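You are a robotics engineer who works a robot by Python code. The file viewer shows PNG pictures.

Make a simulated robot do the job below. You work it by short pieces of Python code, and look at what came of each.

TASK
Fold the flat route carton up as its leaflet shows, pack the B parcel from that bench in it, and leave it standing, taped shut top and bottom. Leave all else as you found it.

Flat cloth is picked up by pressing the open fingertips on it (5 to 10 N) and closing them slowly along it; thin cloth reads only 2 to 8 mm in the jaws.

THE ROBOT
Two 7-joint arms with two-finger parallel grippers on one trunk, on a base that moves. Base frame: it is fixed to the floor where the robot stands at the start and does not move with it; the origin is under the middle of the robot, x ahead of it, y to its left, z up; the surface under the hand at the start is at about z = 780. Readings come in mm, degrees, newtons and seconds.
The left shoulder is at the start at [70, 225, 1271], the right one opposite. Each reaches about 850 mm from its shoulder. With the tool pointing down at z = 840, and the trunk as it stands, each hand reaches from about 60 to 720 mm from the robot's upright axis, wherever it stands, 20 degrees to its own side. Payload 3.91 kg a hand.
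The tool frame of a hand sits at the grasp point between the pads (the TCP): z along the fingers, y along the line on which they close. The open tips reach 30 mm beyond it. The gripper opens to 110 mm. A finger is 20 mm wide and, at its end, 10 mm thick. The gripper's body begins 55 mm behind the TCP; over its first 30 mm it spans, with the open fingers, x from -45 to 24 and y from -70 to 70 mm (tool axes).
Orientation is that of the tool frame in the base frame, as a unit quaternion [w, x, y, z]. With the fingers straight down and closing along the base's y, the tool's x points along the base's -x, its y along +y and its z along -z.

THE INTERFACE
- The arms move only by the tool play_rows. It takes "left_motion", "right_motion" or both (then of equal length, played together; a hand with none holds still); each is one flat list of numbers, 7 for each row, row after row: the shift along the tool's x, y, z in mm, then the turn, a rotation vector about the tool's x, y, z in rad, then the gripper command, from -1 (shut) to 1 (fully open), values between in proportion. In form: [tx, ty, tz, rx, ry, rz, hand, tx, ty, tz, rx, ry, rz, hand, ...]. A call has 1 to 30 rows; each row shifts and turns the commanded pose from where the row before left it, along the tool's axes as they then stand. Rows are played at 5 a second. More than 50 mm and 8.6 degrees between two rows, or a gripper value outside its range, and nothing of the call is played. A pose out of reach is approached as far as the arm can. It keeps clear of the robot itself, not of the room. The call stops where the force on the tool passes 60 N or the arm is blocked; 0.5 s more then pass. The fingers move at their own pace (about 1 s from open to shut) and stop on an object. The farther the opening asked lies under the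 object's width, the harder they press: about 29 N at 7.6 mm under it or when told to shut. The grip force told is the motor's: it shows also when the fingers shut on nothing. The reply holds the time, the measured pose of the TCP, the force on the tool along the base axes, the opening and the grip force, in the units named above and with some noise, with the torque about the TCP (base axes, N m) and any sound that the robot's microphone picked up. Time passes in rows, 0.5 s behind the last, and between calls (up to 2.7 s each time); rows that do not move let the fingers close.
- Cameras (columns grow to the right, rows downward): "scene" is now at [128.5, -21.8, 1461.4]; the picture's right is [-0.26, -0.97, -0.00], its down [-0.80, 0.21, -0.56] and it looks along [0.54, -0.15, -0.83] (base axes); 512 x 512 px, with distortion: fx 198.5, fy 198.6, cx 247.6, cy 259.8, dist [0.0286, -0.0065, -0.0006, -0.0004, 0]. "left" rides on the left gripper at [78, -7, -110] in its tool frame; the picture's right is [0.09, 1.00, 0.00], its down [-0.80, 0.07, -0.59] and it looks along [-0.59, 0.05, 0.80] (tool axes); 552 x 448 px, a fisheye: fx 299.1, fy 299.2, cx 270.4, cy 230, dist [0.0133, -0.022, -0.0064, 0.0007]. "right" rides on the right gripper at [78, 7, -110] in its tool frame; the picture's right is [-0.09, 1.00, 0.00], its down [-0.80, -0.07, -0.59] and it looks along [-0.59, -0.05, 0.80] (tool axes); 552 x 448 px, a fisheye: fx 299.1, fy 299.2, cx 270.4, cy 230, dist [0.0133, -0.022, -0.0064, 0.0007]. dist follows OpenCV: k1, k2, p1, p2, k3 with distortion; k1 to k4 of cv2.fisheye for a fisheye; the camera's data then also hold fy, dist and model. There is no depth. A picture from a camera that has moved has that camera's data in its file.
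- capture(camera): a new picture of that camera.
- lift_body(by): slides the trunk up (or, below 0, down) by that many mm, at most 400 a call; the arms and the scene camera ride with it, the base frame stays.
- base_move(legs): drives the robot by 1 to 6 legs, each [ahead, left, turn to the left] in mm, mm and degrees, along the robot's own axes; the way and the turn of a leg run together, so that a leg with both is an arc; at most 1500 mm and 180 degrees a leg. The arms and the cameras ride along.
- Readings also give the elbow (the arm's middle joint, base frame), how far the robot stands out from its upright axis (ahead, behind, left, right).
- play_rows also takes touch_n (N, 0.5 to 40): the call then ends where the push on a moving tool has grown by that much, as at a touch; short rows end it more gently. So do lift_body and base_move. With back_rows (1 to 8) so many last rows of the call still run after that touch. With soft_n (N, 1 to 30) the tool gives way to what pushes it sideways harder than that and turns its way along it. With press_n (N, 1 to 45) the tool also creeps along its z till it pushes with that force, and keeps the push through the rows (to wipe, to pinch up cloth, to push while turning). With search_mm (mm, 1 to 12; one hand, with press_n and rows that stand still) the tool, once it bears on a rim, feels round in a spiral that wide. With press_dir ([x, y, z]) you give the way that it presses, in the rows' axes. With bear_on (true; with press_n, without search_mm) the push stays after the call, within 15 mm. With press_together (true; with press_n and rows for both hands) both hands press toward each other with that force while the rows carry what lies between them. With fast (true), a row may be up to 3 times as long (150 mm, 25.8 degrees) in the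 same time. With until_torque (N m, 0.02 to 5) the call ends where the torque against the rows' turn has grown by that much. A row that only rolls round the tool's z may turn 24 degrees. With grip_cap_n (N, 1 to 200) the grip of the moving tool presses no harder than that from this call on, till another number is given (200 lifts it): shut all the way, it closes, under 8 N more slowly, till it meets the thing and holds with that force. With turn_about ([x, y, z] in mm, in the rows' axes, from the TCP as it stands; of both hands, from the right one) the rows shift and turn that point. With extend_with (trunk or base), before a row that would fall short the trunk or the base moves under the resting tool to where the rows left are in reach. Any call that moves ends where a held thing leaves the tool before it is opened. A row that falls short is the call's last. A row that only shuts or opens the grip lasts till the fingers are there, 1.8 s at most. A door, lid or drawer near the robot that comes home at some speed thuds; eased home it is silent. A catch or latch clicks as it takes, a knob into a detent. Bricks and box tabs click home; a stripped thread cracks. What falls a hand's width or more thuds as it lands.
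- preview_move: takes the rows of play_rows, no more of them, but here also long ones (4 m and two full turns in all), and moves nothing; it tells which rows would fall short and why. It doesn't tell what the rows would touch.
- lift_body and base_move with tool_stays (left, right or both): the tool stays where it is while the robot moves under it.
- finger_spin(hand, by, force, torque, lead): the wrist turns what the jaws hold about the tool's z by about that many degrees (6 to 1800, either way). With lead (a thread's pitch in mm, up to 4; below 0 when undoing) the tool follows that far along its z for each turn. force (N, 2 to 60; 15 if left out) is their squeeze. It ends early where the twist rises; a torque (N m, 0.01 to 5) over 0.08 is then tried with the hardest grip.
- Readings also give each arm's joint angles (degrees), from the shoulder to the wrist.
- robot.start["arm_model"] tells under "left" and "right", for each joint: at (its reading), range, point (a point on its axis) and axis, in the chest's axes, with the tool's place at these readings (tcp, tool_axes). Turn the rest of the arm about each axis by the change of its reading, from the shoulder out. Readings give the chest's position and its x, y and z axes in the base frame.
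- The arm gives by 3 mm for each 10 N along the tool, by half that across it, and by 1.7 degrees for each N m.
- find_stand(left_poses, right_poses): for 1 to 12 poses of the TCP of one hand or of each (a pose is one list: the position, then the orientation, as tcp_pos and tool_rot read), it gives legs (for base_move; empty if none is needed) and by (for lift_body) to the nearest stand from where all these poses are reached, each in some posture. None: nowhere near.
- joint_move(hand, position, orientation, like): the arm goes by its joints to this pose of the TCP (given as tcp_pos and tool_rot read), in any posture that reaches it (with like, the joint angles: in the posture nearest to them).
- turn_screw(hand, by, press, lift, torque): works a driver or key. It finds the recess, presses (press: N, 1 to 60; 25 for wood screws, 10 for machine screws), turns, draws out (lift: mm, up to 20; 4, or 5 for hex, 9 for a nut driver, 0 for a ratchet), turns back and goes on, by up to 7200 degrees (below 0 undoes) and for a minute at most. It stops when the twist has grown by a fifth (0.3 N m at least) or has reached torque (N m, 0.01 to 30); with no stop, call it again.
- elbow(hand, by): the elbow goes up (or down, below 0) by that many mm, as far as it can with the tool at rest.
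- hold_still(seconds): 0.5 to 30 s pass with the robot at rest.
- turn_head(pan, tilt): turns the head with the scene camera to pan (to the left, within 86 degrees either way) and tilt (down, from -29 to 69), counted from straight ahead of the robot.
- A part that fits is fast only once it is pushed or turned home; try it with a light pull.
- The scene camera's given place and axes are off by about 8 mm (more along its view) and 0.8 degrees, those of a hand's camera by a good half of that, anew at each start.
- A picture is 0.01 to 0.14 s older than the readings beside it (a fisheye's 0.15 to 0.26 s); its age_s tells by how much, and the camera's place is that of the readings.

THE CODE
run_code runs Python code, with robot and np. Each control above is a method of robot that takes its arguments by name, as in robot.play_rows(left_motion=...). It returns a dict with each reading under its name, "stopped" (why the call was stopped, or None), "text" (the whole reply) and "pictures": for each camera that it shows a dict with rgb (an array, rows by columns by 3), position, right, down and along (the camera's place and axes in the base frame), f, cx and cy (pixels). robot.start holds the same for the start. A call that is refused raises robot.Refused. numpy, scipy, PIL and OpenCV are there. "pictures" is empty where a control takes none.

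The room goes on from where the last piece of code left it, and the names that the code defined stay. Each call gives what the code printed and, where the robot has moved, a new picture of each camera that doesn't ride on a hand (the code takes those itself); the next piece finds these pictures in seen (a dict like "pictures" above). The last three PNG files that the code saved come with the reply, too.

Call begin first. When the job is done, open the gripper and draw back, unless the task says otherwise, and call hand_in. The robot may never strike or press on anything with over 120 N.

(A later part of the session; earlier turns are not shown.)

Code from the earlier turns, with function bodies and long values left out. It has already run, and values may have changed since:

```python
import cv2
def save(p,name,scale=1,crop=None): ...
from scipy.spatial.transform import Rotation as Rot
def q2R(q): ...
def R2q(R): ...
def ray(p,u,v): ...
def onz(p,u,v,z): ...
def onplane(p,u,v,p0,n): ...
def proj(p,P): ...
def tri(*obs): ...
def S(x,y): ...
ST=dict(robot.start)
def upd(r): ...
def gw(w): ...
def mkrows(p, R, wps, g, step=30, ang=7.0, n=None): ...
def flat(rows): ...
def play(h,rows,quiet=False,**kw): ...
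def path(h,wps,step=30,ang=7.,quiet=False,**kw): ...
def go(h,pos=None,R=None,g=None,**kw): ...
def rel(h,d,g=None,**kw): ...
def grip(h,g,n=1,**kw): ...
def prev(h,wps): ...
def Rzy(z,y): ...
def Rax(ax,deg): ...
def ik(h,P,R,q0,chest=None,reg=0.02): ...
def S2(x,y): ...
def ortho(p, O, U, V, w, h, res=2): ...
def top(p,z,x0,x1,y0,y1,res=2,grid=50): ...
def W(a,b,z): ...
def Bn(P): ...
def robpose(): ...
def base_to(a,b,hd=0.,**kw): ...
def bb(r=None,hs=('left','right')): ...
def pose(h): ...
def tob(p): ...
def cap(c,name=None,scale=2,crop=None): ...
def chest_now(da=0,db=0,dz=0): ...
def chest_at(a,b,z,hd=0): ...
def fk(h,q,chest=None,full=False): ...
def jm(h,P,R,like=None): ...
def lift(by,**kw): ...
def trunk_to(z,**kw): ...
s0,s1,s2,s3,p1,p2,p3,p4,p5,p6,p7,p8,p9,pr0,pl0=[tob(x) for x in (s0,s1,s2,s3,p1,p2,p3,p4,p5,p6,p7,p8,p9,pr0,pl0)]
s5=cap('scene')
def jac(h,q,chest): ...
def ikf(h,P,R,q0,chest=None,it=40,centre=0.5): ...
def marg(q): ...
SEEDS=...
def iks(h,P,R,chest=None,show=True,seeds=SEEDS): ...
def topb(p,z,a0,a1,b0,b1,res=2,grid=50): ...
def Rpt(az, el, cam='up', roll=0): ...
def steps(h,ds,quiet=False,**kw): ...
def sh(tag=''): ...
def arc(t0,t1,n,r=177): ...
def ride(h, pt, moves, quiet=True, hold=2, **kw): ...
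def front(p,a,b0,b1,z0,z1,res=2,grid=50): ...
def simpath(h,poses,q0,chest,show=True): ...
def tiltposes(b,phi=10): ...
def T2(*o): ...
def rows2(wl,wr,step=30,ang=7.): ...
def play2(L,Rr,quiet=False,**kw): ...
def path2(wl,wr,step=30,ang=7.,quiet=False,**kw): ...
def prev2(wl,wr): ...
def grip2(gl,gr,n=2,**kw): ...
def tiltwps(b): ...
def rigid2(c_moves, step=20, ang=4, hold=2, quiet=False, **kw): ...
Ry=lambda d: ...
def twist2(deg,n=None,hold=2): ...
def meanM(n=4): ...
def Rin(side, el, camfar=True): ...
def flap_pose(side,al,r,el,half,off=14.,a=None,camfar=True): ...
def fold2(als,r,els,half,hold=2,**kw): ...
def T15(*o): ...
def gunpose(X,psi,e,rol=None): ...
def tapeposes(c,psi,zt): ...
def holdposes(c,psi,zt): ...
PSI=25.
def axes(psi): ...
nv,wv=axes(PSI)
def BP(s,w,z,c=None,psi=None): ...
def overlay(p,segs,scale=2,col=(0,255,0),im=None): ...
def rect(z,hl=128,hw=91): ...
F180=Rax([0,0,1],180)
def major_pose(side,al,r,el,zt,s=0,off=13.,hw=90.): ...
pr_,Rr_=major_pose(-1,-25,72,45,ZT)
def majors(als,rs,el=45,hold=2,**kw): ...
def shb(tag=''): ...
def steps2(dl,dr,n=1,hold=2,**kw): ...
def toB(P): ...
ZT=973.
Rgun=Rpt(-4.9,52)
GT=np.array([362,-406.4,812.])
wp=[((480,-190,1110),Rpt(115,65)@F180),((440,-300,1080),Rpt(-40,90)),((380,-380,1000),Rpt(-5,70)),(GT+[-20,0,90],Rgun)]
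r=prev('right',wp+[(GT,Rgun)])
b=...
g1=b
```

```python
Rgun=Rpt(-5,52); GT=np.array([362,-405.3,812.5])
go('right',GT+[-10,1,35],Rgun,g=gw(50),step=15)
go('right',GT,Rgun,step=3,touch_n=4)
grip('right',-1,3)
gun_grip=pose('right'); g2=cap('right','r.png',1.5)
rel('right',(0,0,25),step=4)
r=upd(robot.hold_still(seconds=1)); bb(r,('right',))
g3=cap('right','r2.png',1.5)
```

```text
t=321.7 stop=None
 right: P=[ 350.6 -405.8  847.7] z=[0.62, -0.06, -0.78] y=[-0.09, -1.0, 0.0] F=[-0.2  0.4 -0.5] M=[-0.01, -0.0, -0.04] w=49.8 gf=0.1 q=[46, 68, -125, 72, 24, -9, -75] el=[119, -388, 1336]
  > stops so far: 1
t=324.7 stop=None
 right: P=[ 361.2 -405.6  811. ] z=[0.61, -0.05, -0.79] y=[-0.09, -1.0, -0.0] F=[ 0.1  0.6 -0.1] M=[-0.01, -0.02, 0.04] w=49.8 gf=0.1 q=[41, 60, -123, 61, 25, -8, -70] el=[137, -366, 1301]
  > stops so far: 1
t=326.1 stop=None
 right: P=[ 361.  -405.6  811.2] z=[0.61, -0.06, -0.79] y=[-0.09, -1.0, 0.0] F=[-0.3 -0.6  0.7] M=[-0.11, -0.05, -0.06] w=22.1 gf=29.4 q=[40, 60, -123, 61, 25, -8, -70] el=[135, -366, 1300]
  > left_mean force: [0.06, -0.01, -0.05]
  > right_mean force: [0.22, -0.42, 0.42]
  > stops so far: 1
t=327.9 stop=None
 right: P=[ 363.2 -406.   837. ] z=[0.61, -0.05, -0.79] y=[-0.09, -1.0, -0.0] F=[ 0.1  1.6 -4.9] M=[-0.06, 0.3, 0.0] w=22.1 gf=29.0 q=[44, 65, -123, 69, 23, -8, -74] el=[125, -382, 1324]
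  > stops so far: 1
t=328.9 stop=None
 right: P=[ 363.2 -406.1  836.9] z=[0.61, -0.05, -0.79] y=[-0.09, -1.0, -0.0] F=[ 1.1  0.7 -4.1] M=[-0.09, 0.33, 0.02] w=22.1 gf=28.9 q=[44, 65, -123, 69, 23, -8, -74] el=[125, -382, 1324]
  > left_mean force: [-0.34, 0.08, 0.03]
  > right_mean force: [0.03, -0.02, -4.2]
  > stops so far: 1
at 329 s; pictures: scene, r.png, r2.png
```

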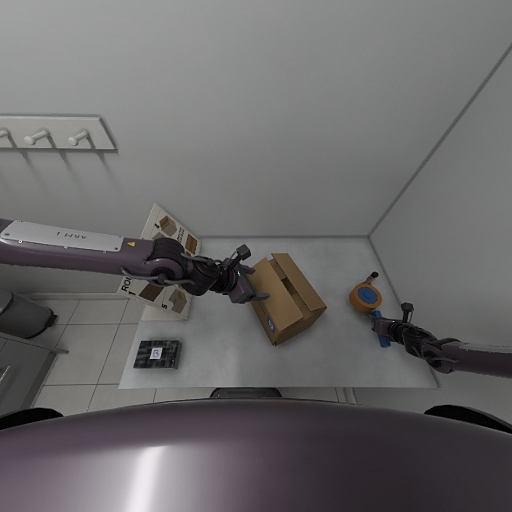

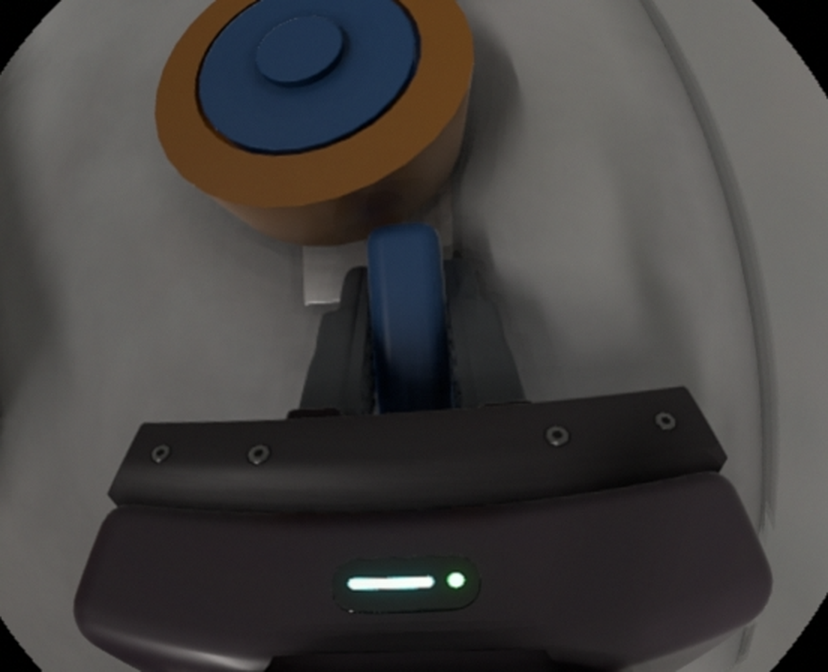

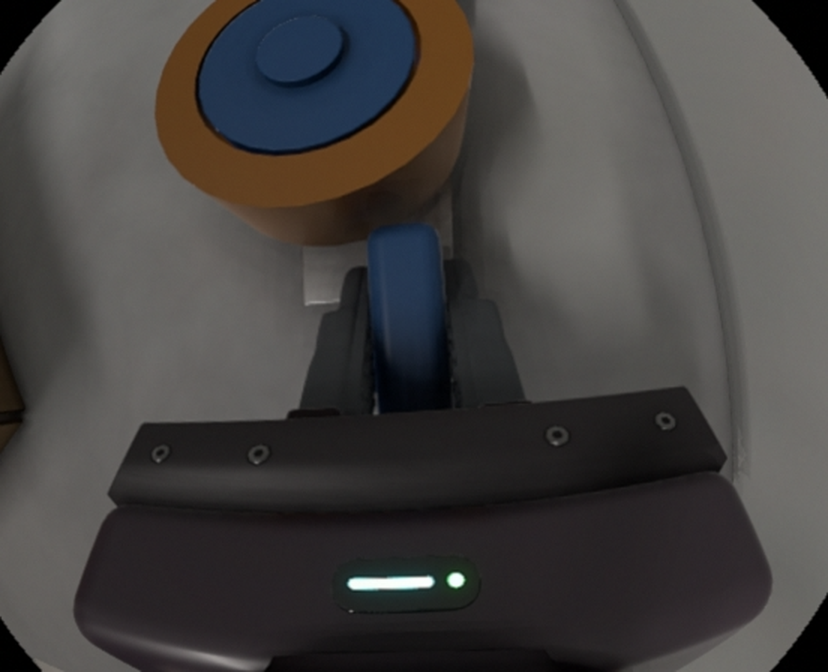

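```python
h_=np.array([np.cos(np.radians(-5)),np.sin(np.radians(-5)),0]); g_=np.array([-h_[1],h_[0],0])
d=np.array([553.8,-456.8,806])-gun_grip[0]; ROL=np.array([d@h_,d@g_,-d[2]]); print(ROL)
ROLT=Rgun.T@d; HT=Rgun.T@h_; GTv=Rgun.T@g_; WT=Rgun.T@np.array([0,0,-1.])
def roller(P=None,R=None):
    if P is None: P,R=pose('right')
    return P+R@ROLT
def elev(): return np.degrees(np.arctan2(-(pose('right')[1]@HT)[2],(pose('right')[1]@HT)@axes(PSI)[0]))
def gp(s,w,z,e): return gunpose(BP(s,w,z),PSI,e)
wp=[((365,-400,1000),Rgun),((350,-340,1150),Rpt(15,52)),gp(60,-170,1060,50),gp(130,0,1075,75)]
p,R=pose('right')
for P1,R1_ in wp:
    for t in (.33,.66,1):
        Rt=R@Rot.from_rotvec(Rot.from_matrix(R.T@R1_).as_rotvec()*t).as_matrix(); Pt=p+(np.array(P1)-p)*t
        print(Pt,roller(Pt,Rt),toB(roller(Pt,Rt)))
    p,R=np.array(P1),R1_
prev('right',wp+[gp(150,0,1000,85),gp(150,0,915,85),gp(139,0,985,85),gp(0,0,985,60),gp(-139,0,985,30),gp(-139,0,915,30),gp(-139,0,915,75)])
```

```text
[196.6 -34.2   5.2]
[ 363.8 -404.1  890.7] [ 556.5 -455.6  885. ] [ -67.2 -441.7  885. ]
[ 364.4 -402.1  944.5] [ 557.2 -453.4  939.1] [ -65.7 -440.   939.1]
[ 365. -400. 1000.] [ 557.8 -451.2  994.8] [ -64.1 -438.3  994.8]
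[ 360.1 -380.2 1049.5] [ 557.5 -408.9 1044.3] [ -46.6 -399.8 1044.3]
[ 355.1 -360.4 1099. ] [ 554.5 -366.2 1093.8] [ -31.2 -359.8 1093.8]
[ 350 -340 1150] [ 548.7 -322.1 1144.8] [ -17.9 -317.4 1144.8]
[ 389.1 -294.7 1177.2] [ 573.8 -296.9 1101.7] [  15.5 -305.1 1101.7]
[ 428.1 -249.3 1204.5] [ 572.7 -241.2 1067.1] [  38.  -254.2 1067.1]
[ 468.4 -202.6 1232.6] [ 557.  -155.6 1060. ] [  60. -170. 1060.]
[ 490.2 -130.6 1246.1] [ 555.4  -94.4 1061. ] [  84.5 -113.9 1061. ]
[ 512.1  -58.5 1259.7] [ 552.5  -33.9 1065.8] [ 107.4  -57.8 1065.8]
[ 534.6   15.8 1273.7] [ 548.6   28.1 1075. ] [ 130.    0. 1075.]
every row is in reach
at 329 s; pictures: scene
```

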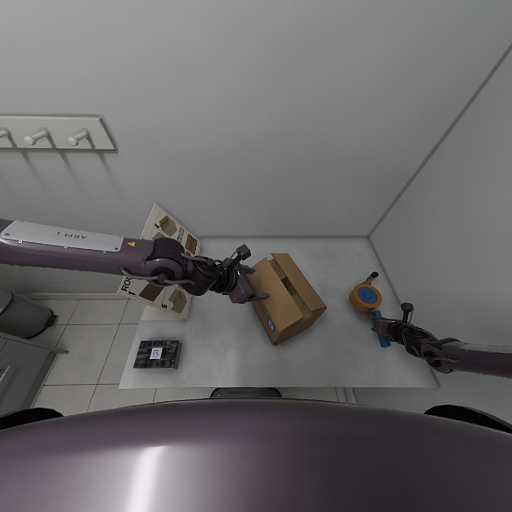

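```python
PH=29.
Rh=Rpt(PSI-90,PH)
def hold_pose(s,w,z,R=None):
    R=Rh if R is None else R
    return BP(s,w,z)-R@np.array([-10,0,30.]),R   # (s,w,z) = lower corner of the finger tips
go('left',*hold_pose(-30,70,1060),g=gw(70))
path('right',wp[:3]+[gp(30,-60,1060,50)],step=20,ang=5)
a=cap('left');s=cap('scene')
def gunsegs():
    P,R=pose('right'); X=P+R@ROLT; h,g,w=R@HT,R@GTv,R@WT; segs=[]
    for sg in(-24,24):
        C=[X+w*sg+12*(h*np.cos(t)+g*np.sin(t)) for t in np.linspace(0,2*np.pi,9)]; segs+=[(C[i],C[i+1]) for i in range(8)]
    B=X-h*11.3+g*25.5; segs.append((B-w*24,B+w*24))
    return segs
def ov2(p,segs,scale=2,n=3,col=(0,255,0),im=None):
    if im is None: im=cv2.resize(p['rgb'],None,fx=scale,fy=scale,interpolation=cv2.INTER_CUBIC)
    for A,B in segs:
        for u,v in (proj(p,np.linspace(A,B,n))+0.5)*scale-0.5:
            if np.isfinite(u) and 0<=u<im.shape[1] and 0<=v<im.shape[0]: cv2.circle(im,(int(round(u)),int(round(v))),1,col,-1)
    return im
def around(p,X,half=60,scale=6,segs=(),n=3):
    u,v=proj(p,X)[0]; im=ov2(p,segs,scale,n); H,W_=im.shape[:2]
    u0=int(np.clip((u-half)*scale,0,W_-2*half*scale)); v0=int(np.clip((v-half)*scale,0,H-2*half*scale))
    return im[v0:v0+2*half*scale,u0:u0+2*half*scale]
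save(ov2(a,gunsegs()),'l.png'); save(np.hstack([around(a,roller(),segs=gunsegs()),around(s,roller(),30,12,gunsegs())]),'a.png')
```

```text
t=330.1 stop=None
 left: P=[ 366.    43.8 1083.6] z=[0.37, -0.8, -0.48] y=[-0.91, -0.42, 0.0] F=[ 0.   0.4 -0.6] M=[0.0, -0.01, 0.0] w=70.0 gf=0.1 q=[74, 38, -123, 116, 12, -19, -113] el=[270, 505, 1359]
  > stops so far: 1
t=339.9 stop=None
 right: P=[ 390.6 -115.  1233.2] z=[0.02, 0.88, -0.47] y=[-0.69, -0.33, -0.64] F=[ 0.2  0.9 -4.1] M=[-0.14, 0.25, 0.02] w=22.1 gf=29.2 q=[65, 85, -73, 111, -46, 48, -4] el=[81, -412, 1420]
  > stops so far: 1
at 340 s; pictures: scene, l.png, a.png
```

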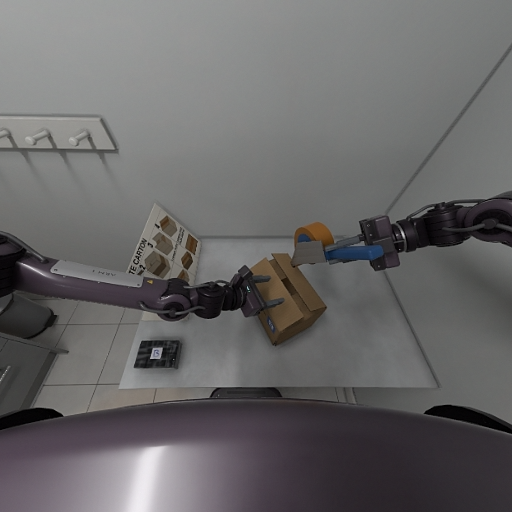

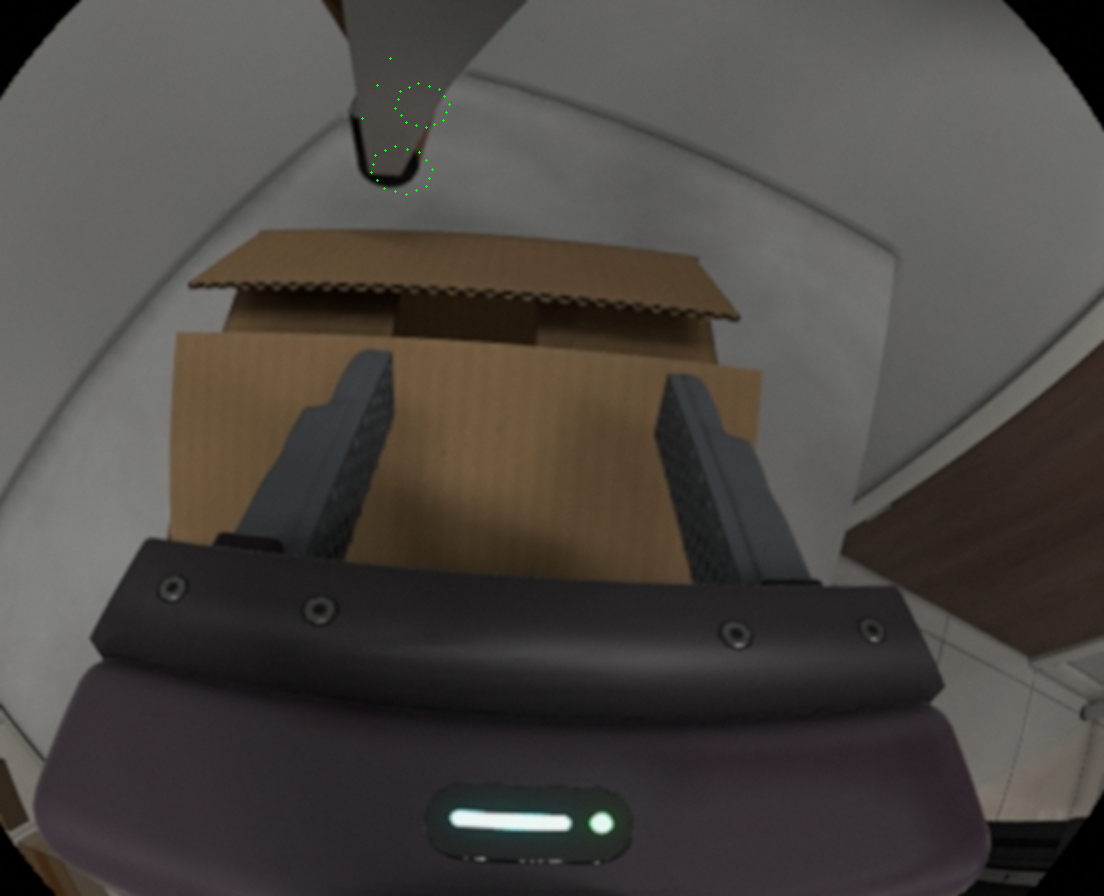

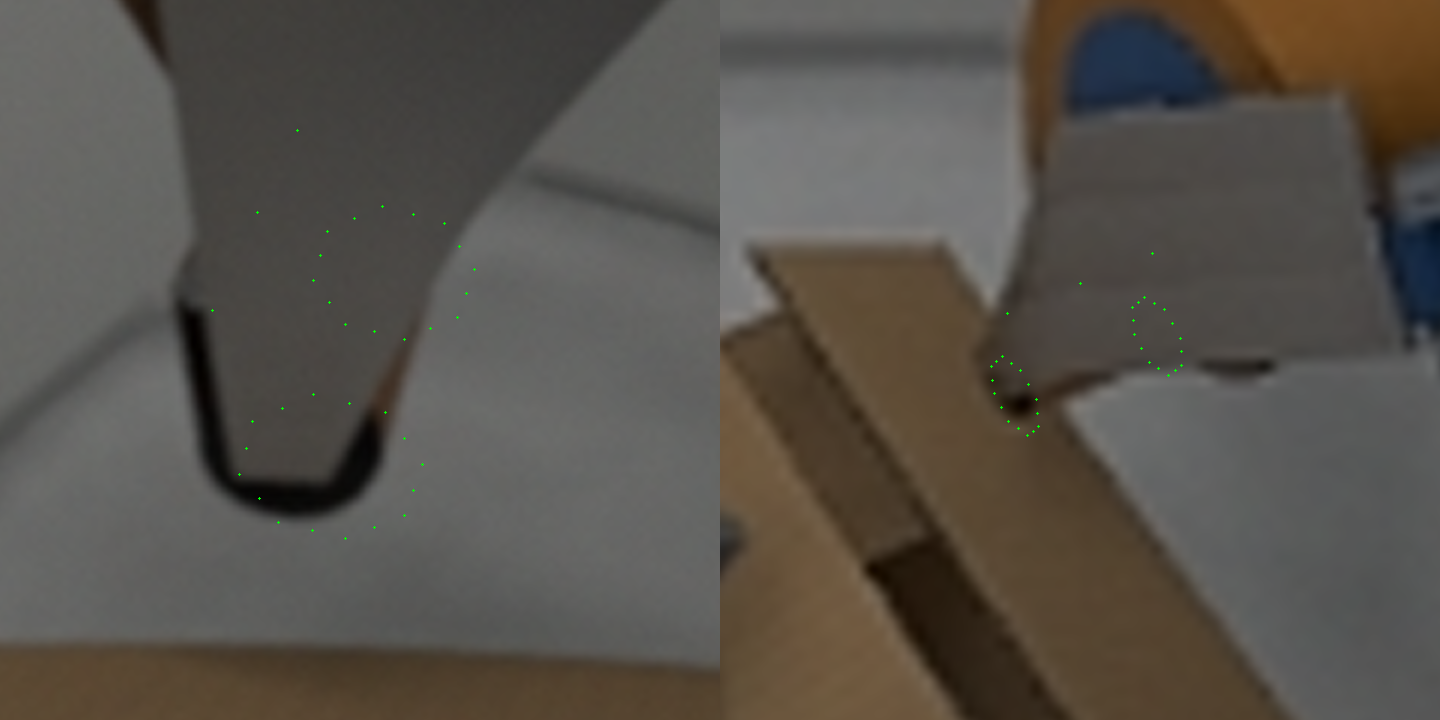

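```python
path('right',[gp(175,-20,1075,80),gp(180,1,1020,85)],step=20,ang=5)
SH=-52
def close_wps(zt,betas): return [hold_pose(SH,1-(90-81*np.cos(np.radians(be))),zt+81*np.sin(np.radians(be))) for be in betas]
path('left',[hold_pose(SH,-30,1050)]+close_wps(ZT,[45,38,30,22]),step=10,quiet=True); shb()
path('left',close_wps(ZT,[15,8,3]),step=6,quiet=True); shb()
a=cap('left','l.png',1.5);s=cap('scene'); save(overlay(s,rect(ZT),4)[850:1450,850:1450],'s.png')
```

```text
t=344.6 stop=None
 right: P=[ 613.6   52.2 1217.1] z=[-0.28, 0.74, -0.61] y=[-0.9, -0.42, -0.09] F=[ 0.1  0.3 -3.9] M=[-0.07, 0.08, -0.01] w=22.1 gf=29.3 q=[93, 4, -127, 23, -50, 86, 21] el=[337, -121, 1440]
  > stops so far: 1
 L [ -52.9    7.  1027.3] F[-1.5 -0.9  1.2] M[-0.02, -0.04, -0.03] w70.2 | R [ 197.3   -5.4 1217.5] F[ 0.4 -0.7 -3.8] M[0.01, 0.12, 0.01] w22.1 |  []
 L [ -50.9   13.  1002.7] F[ 0.6 -1.7  5.3] M[-0.08, -0.09, -0.07] w70.1 | R [ 197.1   -5.7 1217.4] F[ 1.1  0.  -3.9] M[0.03, 0.11, -0.01] w22.1 |  []
at 350 s; pictures: scene, l.png, s.png
```

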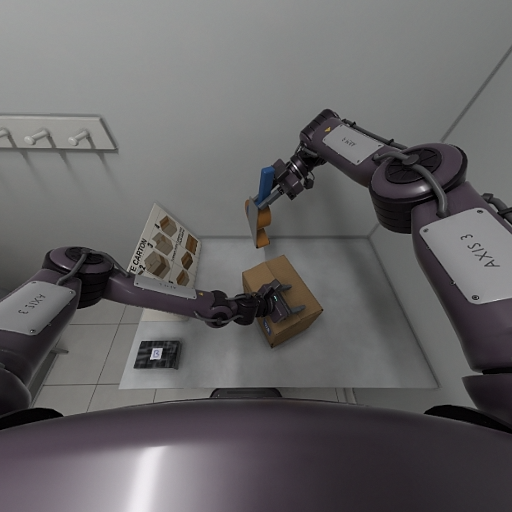

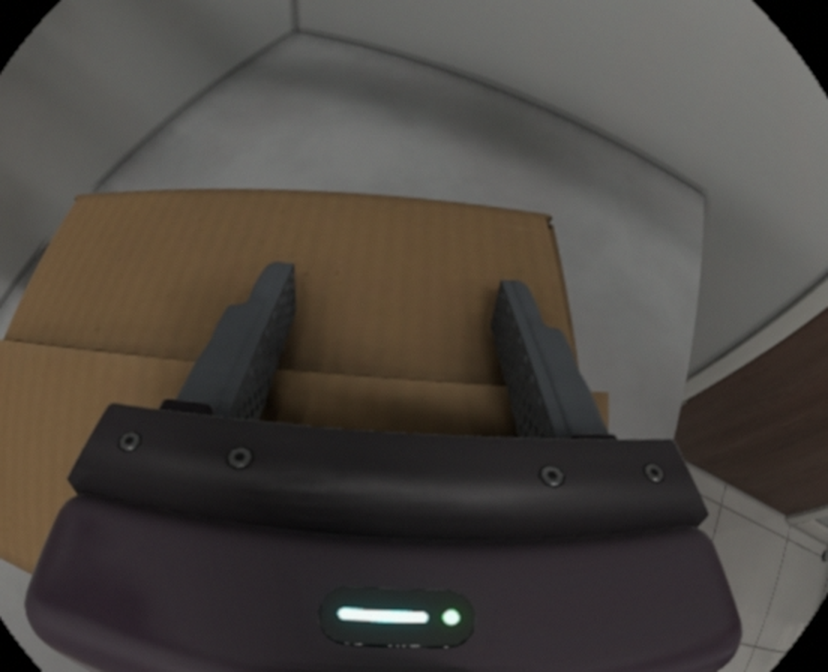

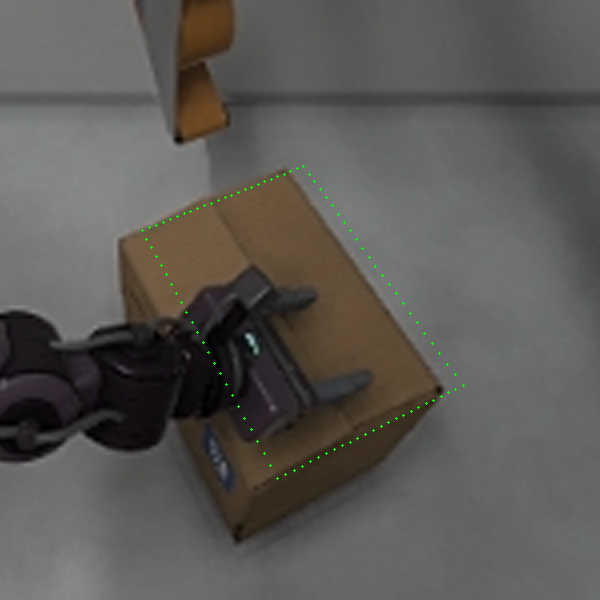

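```python
path('left',[hold_pose(SH,-12,1000),hold_pose(SH,-12,1045),hold_pose(-20,50,1075,Rpt(PSI-90,55))],step=10,quiet=True); shb()
a=cap('left');s=cap('scene'); save(overlay(s,rect(ZT),4)[850:1450,850:1450],'s.png'); save(overlay(a,rect(971)),'l.png')
```

```text
L [ -21.1   58.5 1103.9] F[ 0.1  0.2 -0.1] M[0.01, -0.01, 0.01] w70.1 | R [ 197.6   -5.5 1217.2] F[ 0.   0.4 -3.9] M[-0.01, 0.13, 0.01] w22.1 |  []
at 354 s; pictures: scene, s.png, l.png
```

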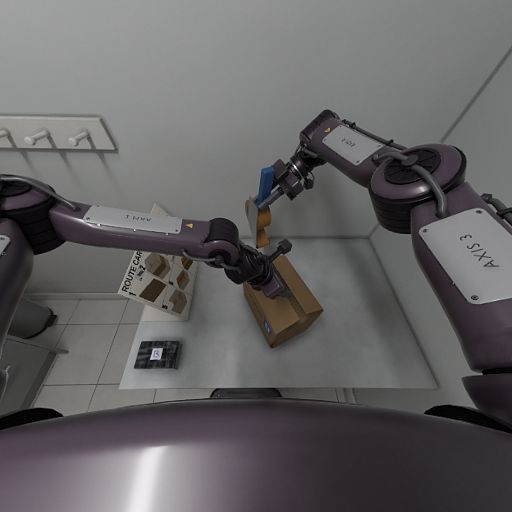

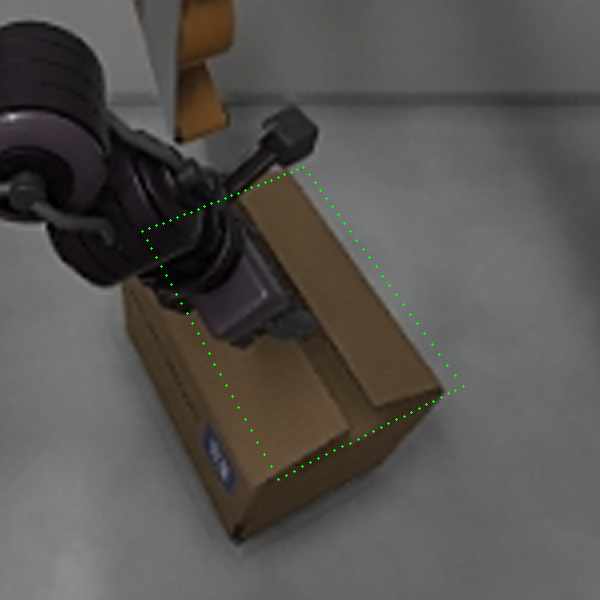

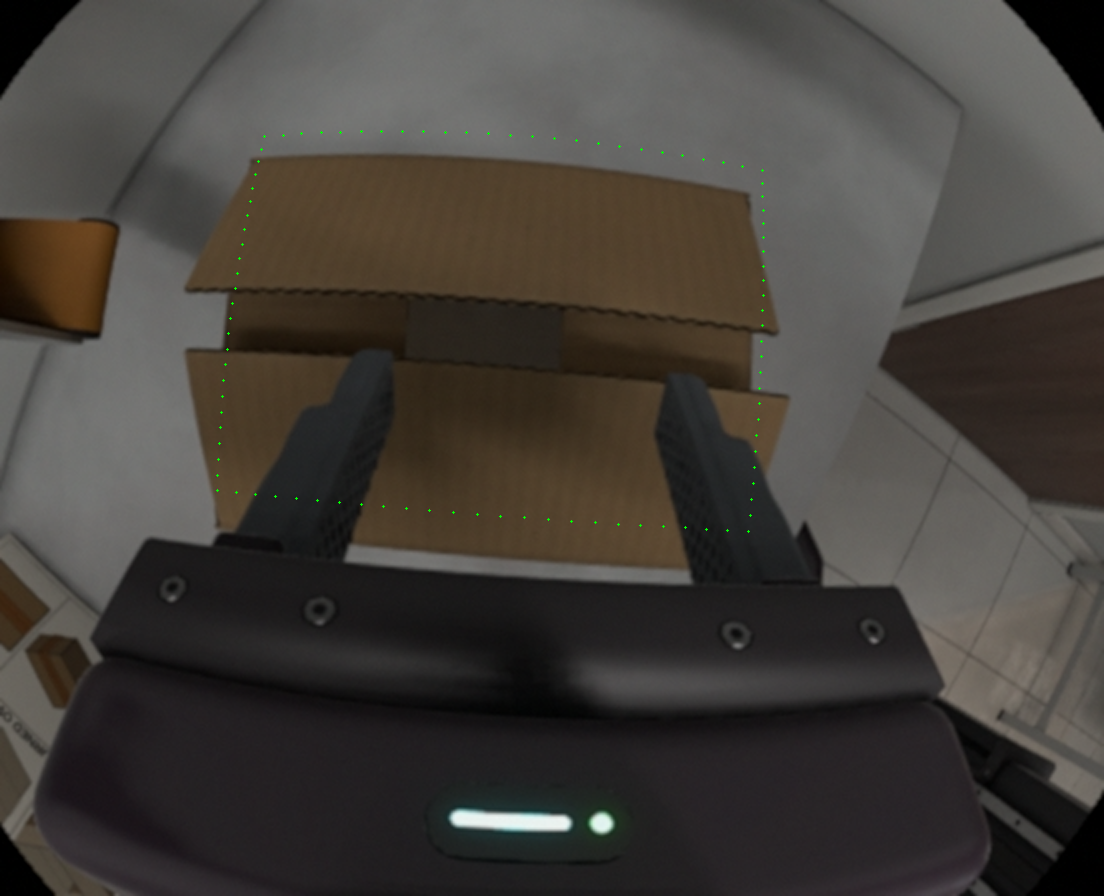

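```python
for uv in [(252,159),(748,194),(216,525),(400,549),(680,568)]: print(toB(onz(a,uv[0]/2,uv[1]/2,971)))
print('roller',toB(roller()),[toB(onz(a,u/2,v/2,roller()[2])) for u,v in [(119,228),(99,334)]])
for be in (30,35,40): print(be,[toB(onz(a,u/2,v/2,973+88*np.sin(np.radians(be)))) for u,v in [(187,288),(778,331),(187,351),(788,396)]],2*(90-88*np.cos(np.radians(be))))
```

```text
[131.7 -77.2 971. ]
[-120.3  -75.2  971. ]
[127.7 108.2 971. ]
[ 33.7 110.2 971. ]
[-96.  110.5 971. ]
roller [ 179.9   -0.4 1018.5] [array([ 171.7,  -26. , 1018.5]), array([ 172.7,   22.9, 1018.5])]
30 [array([ 126.8,    3.5, 1017. ]), array([-115.7,    4.9, 1017. ]), array([ 122.5,   30. , 1017. ]), array([-121.4,   30.7, 1017. ])] 27.579528933938775
35 [array([ 122.7,    5. , 1023.5]), array([-112.7,    6.4, 1023.5]), array([ 118.5,   30.8, 1023.5]), array([-118.3,   31.4, 1023.5])] 35.82924020513744
40 [array([ 118.8,    6.5, 1029.6]), array([-109.9,    7.9, 1029.6]), array([ 114.7,   31.5, 1029.6]), array([-115.3,   32.2, 1029.6])] 45.176178011059875
at 354 s; pictures: none, as the robot has not moved
```

```python
BC=BP(0.3,17.5,0); PSI=24.6; nv,wv=axes(PSI); Rh=Rpt(PSI-90,PH); Rst=Rpt(PSI-90,62)
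def close_wps(zt,betas,R,r=80): return [hold_pose(SH,-(89.5-r*np.cos(np.radians(be))),zt+r*np.sin(np.radians(be)),R) for be in betas]
path('left',[hold_pose(SH,-21,1050,Rst)]+close_wps(ZT,[34,28,22,16],Rst),step=10,quiet=True); shb()
path('left',close_wps(ZT,[10,5,1],Rst),step=5,quiet=True); shb()
def press_to(h,F,d=(0,0,-1),k=0.25,it=4,tol=1.2,maxstep=3):
    d=np.array(d,float)
    for i in range(it):
        r=upd(robot.hold_still(seconds=0.5)); f=-Bn(r[h+'_mean force'])@d
        if abs(f-F)<tol: break
        steps(h,[d*np.clip((F-f)*k,-maxstep,maxstep)],True)
    return f
print([k for k in ST if 'mean' in k])
print(press_to('left',9)); shb()
a=cap('left','l.png',1.5);s=cap('scene'); save(overlay(s,rect(ZT),4)[850:1450,850:1450],'s.png')
```

```text
L [ -52.9   -6.4 1027.2] F[ 0.5 -0.8  2. ] M[-0.01, 0.0, 0.05] w70.1 | R [ 197.3  -22.  1217.1] F[-0.7 -0.1 -4.3] M[-0.02, 0.1, 0.01] w22.1 |  []
 L [ -50.7   -5.8 1006.3] F[-0.7 -1.6  4.7] M[0.12, 0.01, 0.03] w70.1 | R [ 197.4  -22.5 1216.5] F[-0.7  0.1 -4.1] M[-0.03, 0.1, 0.01] w22.1 |  []
['left_mean force', 'right_mean force']
7.52
 L [ -52.    -6.2 1005.3] F[-0.2 -0.5  8.1] M[0.14, 0.01, 0.07] w70.1 | R [ 197.2  -22.1 1216.6] F[ 0.3  1.1 -3.9] M[-0.02, 0.08, -0.01] w22.1 |  []
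at 362 s; pictures: scene, l.png, s.png
```

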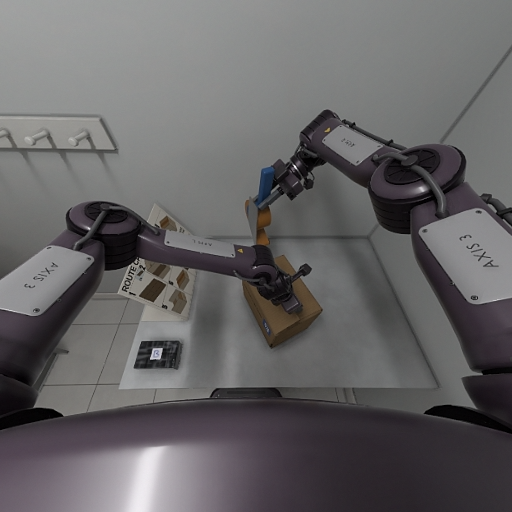

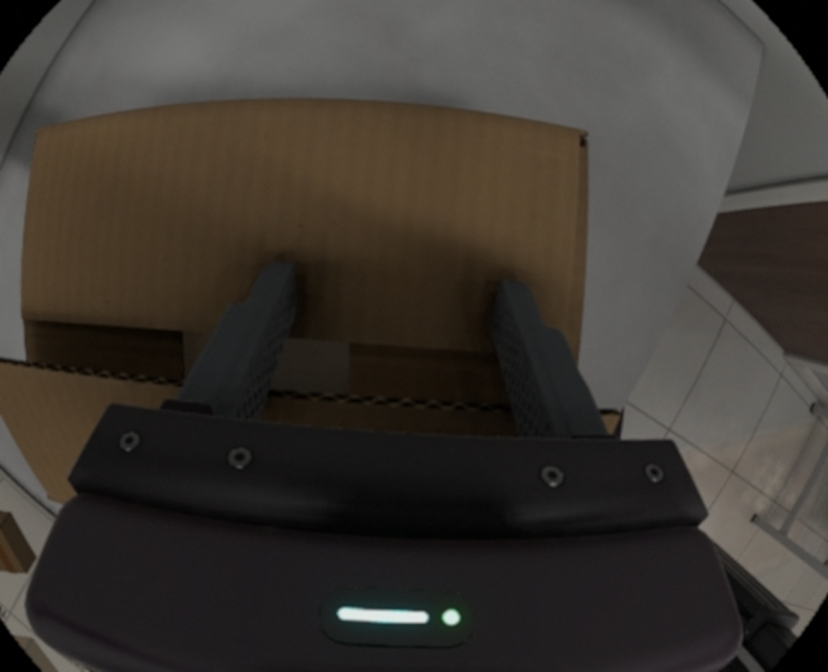

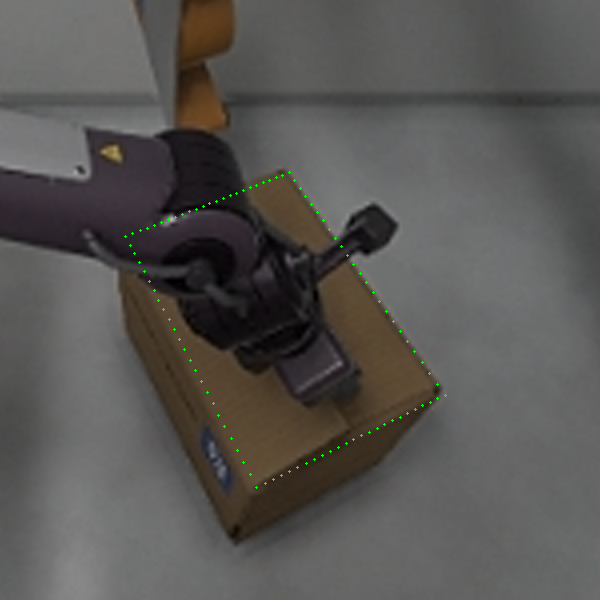

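```python
print([toB(onz(a,u/1.5,v/1.5,973)) for u,v in [(24,319),(200,331),(400,345),(490,351),(38,130),(583,131)]])
ax=-nv   # pitch down about the seam direction
print((Rax(nv,-10)@pose('left')[1])[:,2],pose('left')[1][:,2])
ride('left',(-10,0,30),[((0,0,0),Rax(nv,-3))]*6); shb()
ride('left',(-10,0,30),[((0,0,0),Rax(nv,-3.2))]*5); shb()
print(press_to('left',14)); shb()
a=cap('left','l.png',1.5);s=cap('scene'); save(overlay(s,rect(ZT),4)[850:1450,850:1450],'s.png')
print([toB(onz(a,u/1.5,v/1.5,973)) for u,v in [(24,319)]])
```

```text
[array([126.2,   2.1, 973. ]), array([ 25.5,   1.6, 973. ]), array([-52.4,   1.3, 973. ]), array([-86.5,   1. , 973. ]), array([129.1, -89.4, 973. ]), array([-118.2,  -90.3,  973. ])]
[ 0.3 -0.6 -0.8] [ 0.2 -0.4 -0.9]
 L [ -50.7    2.5 1001.2] F[-0.8 -1.9  7.1] M[0.09, -0.19, 0.11] w70.0 | R [ 197.2  -22.1 1216.7] F[-0.1 -1.  -4.7] M[0.01, 0.08, 0.01] w22.1 |  []
 L [-50.2  11.2 993.9] F[-0.3 -2.2  6. ] M[-0.04, -0.04, -0.07] w70.0 | R [ 197.7  -21.8 1217.8] F[ 0.2  0.  -4.3] M[-0.02, 0.13, -0.02] w22.1 |  []
11.36
 L [-50.2  11.  993.5] F[-1.5 -0.2 13.6] M[-0.21, -0.06, -0.04] w70.0 | R [ 197.5  -21.4 1217.9] F[-0.4 -0.4 -4.6] M[-0.03, 0.13, 0.0] w22.1 |  []
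[array([119.9,   0.7, 973. ])]
at 369 s; pictures: scene, l.png, s.png
```

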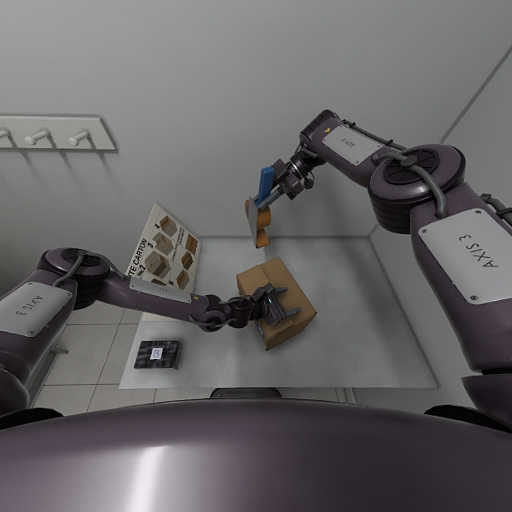

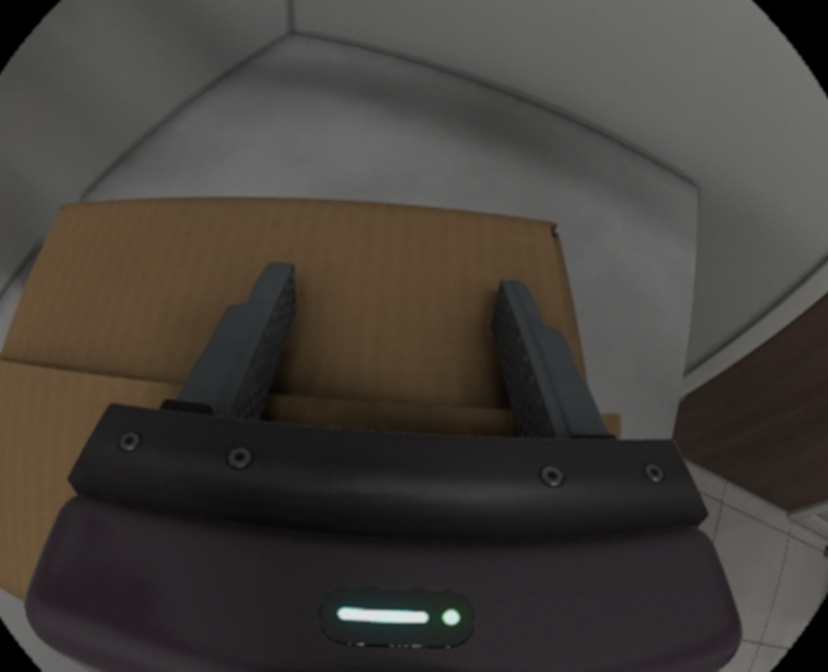

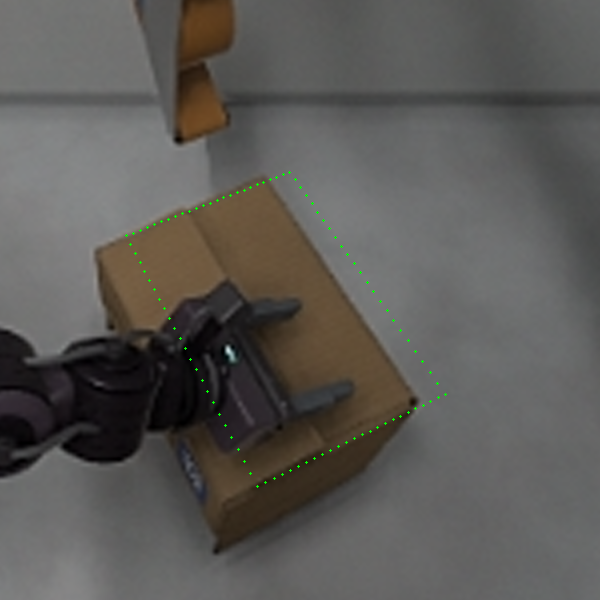

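```python
p,R=pose('left')
path('left',[(p+wv*3+[0,0,25],None),(p+wv*12+[0,0,60],None),hold_pose(-20,70,1075,Rpt(PSI-90,55))],step=10,quiet=True); shb()
a=cap('left'); save(overlay(a,rect(971)),'l.png')
def strad(s,z,el,flip=True,w=0):
    R=Rpt(PSI,el)
    if flip: R=R@F180
    low=np.array([10 if flip else -10,0,30.])
    return BP(s,w,z)-R@low,R
for db in (0,40):
  for el in (90,70):
    for flip in (True,False):
        print(db,el,flip); o=iks('left',*strad(-60,973,el,flip,25),chest=chest_now(db=db),seeds=SEEDS[:3]+SEEDS[5:8])
```

```text
L [ -20.7   78.4 1099.6] F[-0.2  0.  -0.3] M[0.02, 0.01, 0.02] w70.2 | R [ 197.7  -21.  1217.3] F[-0.  -0.1 -5. ] M[-0.01, 0.11, 0.01] w22.1 |  []
0 90 True
  m 10 [ 15 -13 -50  80  18 -99  57] elbow [ 127  253 1157]
  m 9 [  17  -14  -54   77   38 -100   42] elbow [ 137  249 1161]
  m 9 [ 13 -14 -41  80 -14 -99  81] elbow [ 120  248 1156]
  m 7 [  88  -16 -123   72  -59    7 -154] elbow [ 325  235 1412]
  m 6 [  13  -17  -35   77  -36 -100   98] elbow [ 122  237 1161]
0 90 False
  m 11 [  79  -12 -111   69  -69   -3   17] elbow [ 324  254 1371]
  m 10 [  14  -13  -46   80    3  -99 -111] elbow [ 122  252 1156]
  m 7 [ 13 -16 -38  79 -26 -99 -89] elbow [ 120  243 1158]
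0 70 True
  m 18 [ 23  -5 -65  83 -15 -97 103] elbow [ 164  291 1162]
  m 18 [ 25  -5 -73  83  18 -97  78] elbow [ 171  293 1165]
  m 17 [ 27  -6 -78  80  39 -98  62] elbow [ 178  284 1170]
  m 17 [ 22  -6 -61  82 -29 -98 114] elbow [ 162  284 1162]
  m 15 [ 22  -8 -58  80 -42 -98 124] elbow [ 163  276 1164]
0 70 False
  m 18 [ 24  -4 -69  84   3 -97 -91] elbow [ 167  294 1163]
  m 17 [ 22  -6 -61  82 -29 -98 -66] elbow [ 162  284 1162]
  m 2 [  77  -21 -113   70  -78  -23   29] elbow [ 307  212 1362]
40 90 True
  m 4 [ 17 -19 -50  71  15 -97  63] elbow [ 137  264 1170]
  m 4 [ 17 -19 -44  72 -14 -97  86] elbow [ 136  264 1170]
  m 3 [ 19 -20 -54  69  33 -97  48] elbow [ 141  258 1175]
  m 2 [ 19 -21 -37  67 -42 -97 108] elbow [ 146  255 1178]
40 90 False
  m 4 [  17  -19  -47   72    2  -97 -107] elbow [ 135  266 1169]
  m 3 [  75  -20 -108   57  -72   -5   13] elbow [ 307  255 1357]
  m 3 [ 18 -20 -40  70 -27 -97 -84] elbow [ 139  261 1173]
40 70 True
  m 11 [ 26 -12 -74  74  16 -96  80] elbow [ 174  295 1175]
  m 10 [ 26 -13 -64  73 -26 -96 114] elbow [ 174  291 1176]
  m 9 [ 27 -14 -78  72  36 -96  65] elbow [ 175  286 1179]
  m 8 [ 26 -15 -61  71 -41 -96 126] elbow [ 177  283 1181]
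40 70 False
  m 11 [ 26 -12 -71  75   3 -96 -89] elbow [ 173  297 1174]
  m 10 [ 26 -13 -64  73 -27 -96 -65] elbow [ 174  291 1177]
at 373 s; pictures: scene, l.png
```

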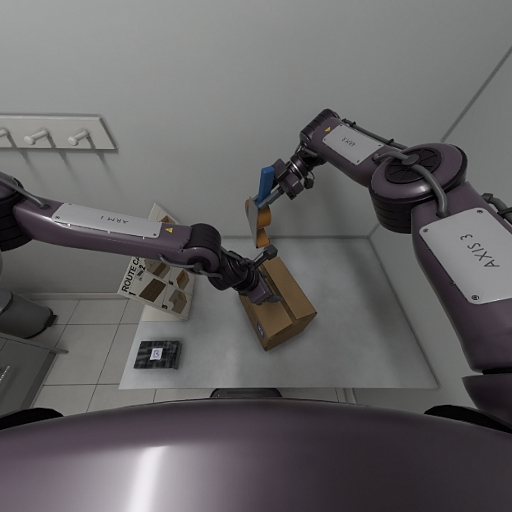

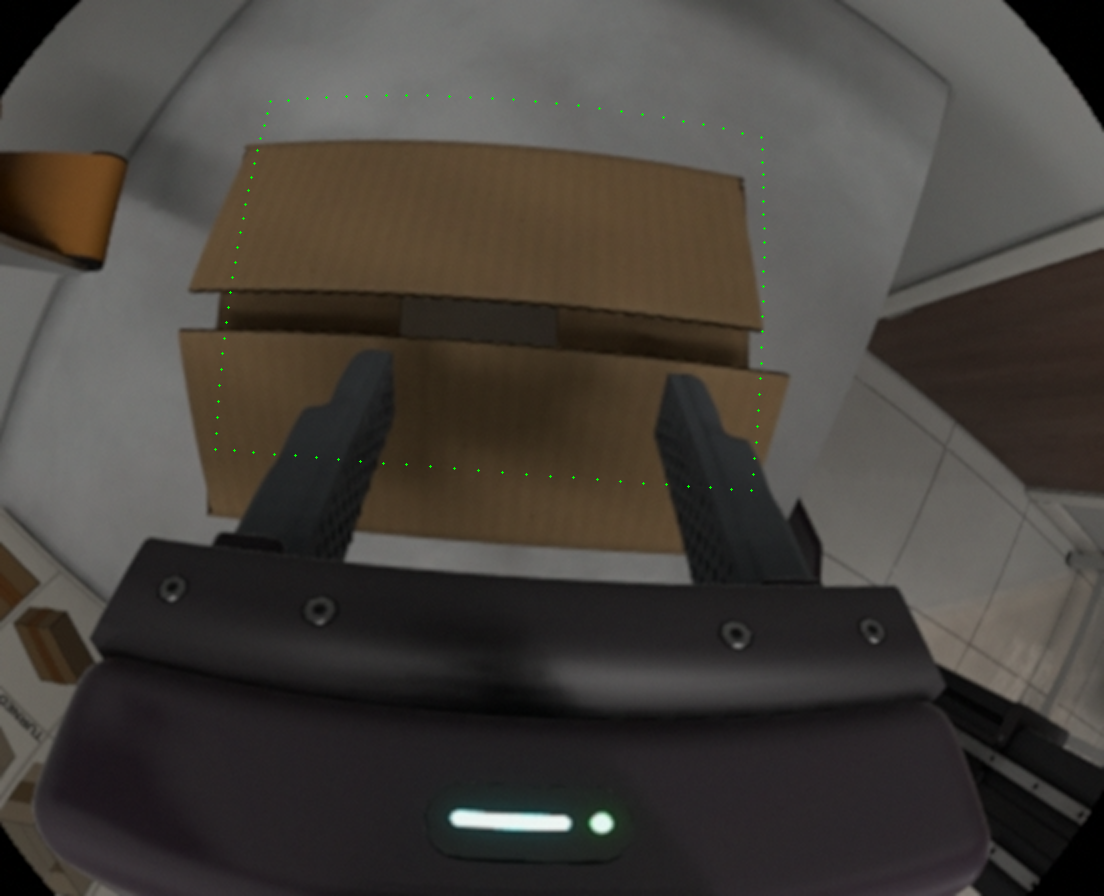

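```python
C=[toB(onz(a,u/2,v/2,971)) for u,v in [(246,146),(742,178),(209,513),(400,533),(680,552)]]; print(C)
for be in (20,25,30): print(be,[toB(onz(a,u/2,v/2,973+88*np.sin(np.radians(be)))) for u,v in [(190,289),(762,329),(180,331),(788,374)]],2*(90-88*np.cos(np.radians(be))))
```

```text
[array([135. , -63.5, 971. ]), array([-116.8,  -63.3,  971. ]), array([129.7, 122.4, 971. ]), array([ 32.8, 122.3, 971. ]), array([-95.6, 122.2, 971. ])]
20 [array([ 131.7,   21.2, 1003.1]), array([-114.2,   21.5, 1003.1]), array([ 134. ,   39.9, 1003.1]), array([-127.5,   39.1, 1003.1])] 14.614098741680124
25 [array([ 127.3,   22.9, 1010.2]), array([-111.2,   23.2, 1010.2]), array([ 129.5,   41. , 1010.2]), array([-124. ,   40.2, 1010.2])] 20.489829481549606
30 [array([ 123.1,   24.5, 1017. ]), array([-108.2,   24.7, 1017. ]), array([ 125.2,   42. , 1017. ]), array([-120.6,   41.3, 1017. ])] 27.579528933938775
at 373 s; pictures: none, as the robot has not moved
```

```python
BC=BP(2.5,30,0); print(BC)
SS=-55
prev('left',[strad(SS,1070,90,False),strad(SS,973,90,False)])
prev('left',[strad(SS,1070,80,False),strad(SS,973,80,False)])
prev('right',[gp(160,0,1020,85),gp(155,0,915,85),gp(139,0,985,85),gp(0,0,985,60),gp(-139,0,985,30),gp(-139,0,915,30),gp(-139,0,915,75)])
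```

```text
[413.4  17.4   0. ]
every row is in reach
every row is in reach
every row is in reach
at 373 s; pictures: scene
```

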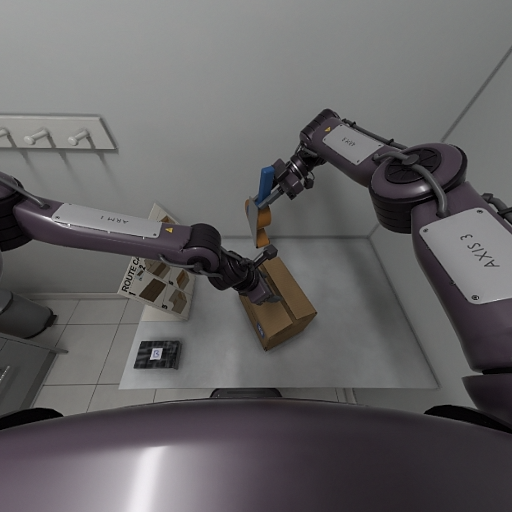

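```python
def strad_close(zt,s=None,el=80,betas=(30,24,18,12,6,1.5),r=68):
    s=SS if s is None else s
    wps=[strad(s,zt+r*np.sin(np.radians(be)),el,False)+(gw(2*(89.5-r*np.cos(np.radians(min(be,25))))),) for be in betas]
    return path('left',wps,step=5,quiet=True)
path('left',[strad(SS,1070,80,False)+(gw(56),)],quiet=True); shb()
strad_close(ZT); shb()
print(press_to('left',16)); shb()
a=cap('left');s=cap('scene'); save(overlay(s,rect(ZT),4)[850:1450,850:1450],'s.png'); save(overlay(a,rect(ZT)+[(BP(-128,0,ZT),BP(128,0,ZT))]),'l.png')
```

```text
L [ -51.6   -0.2 1102.8] F[ 1.  -0.6 -0.4] M[-0.05, -0.02, -0.02] w56.2 | R [ 195.   -51.4 1217.6] F[-0.  -0.6 -4.5] M[-0.03, 0.12, 0.02] w22.1 |  []
 L [ -50.5   -2.  1008.9] F[0.5 0.2 6.1] M[0.05, 0.04, -0.02] w42.8 | R [ 194.6  -51.2 1217.2] F[ 0.3  0.1 -4.2] M[-0.0, 0.1, 0.0] w22.1 |  []
13.64
 L [ -50.4   -2.3 1005.8] F[ 0.9  0.3 16.6] M[-0.01, 0.02, -0.02] w42.4 | R [ 194.8  -51.1 1217.6] F[ 0.2 -0.5 -3.1] M[-0.02, 0.11, 0.0] w22.1 |  []
at 385 s; pictures: scene, s.png, l.png
```

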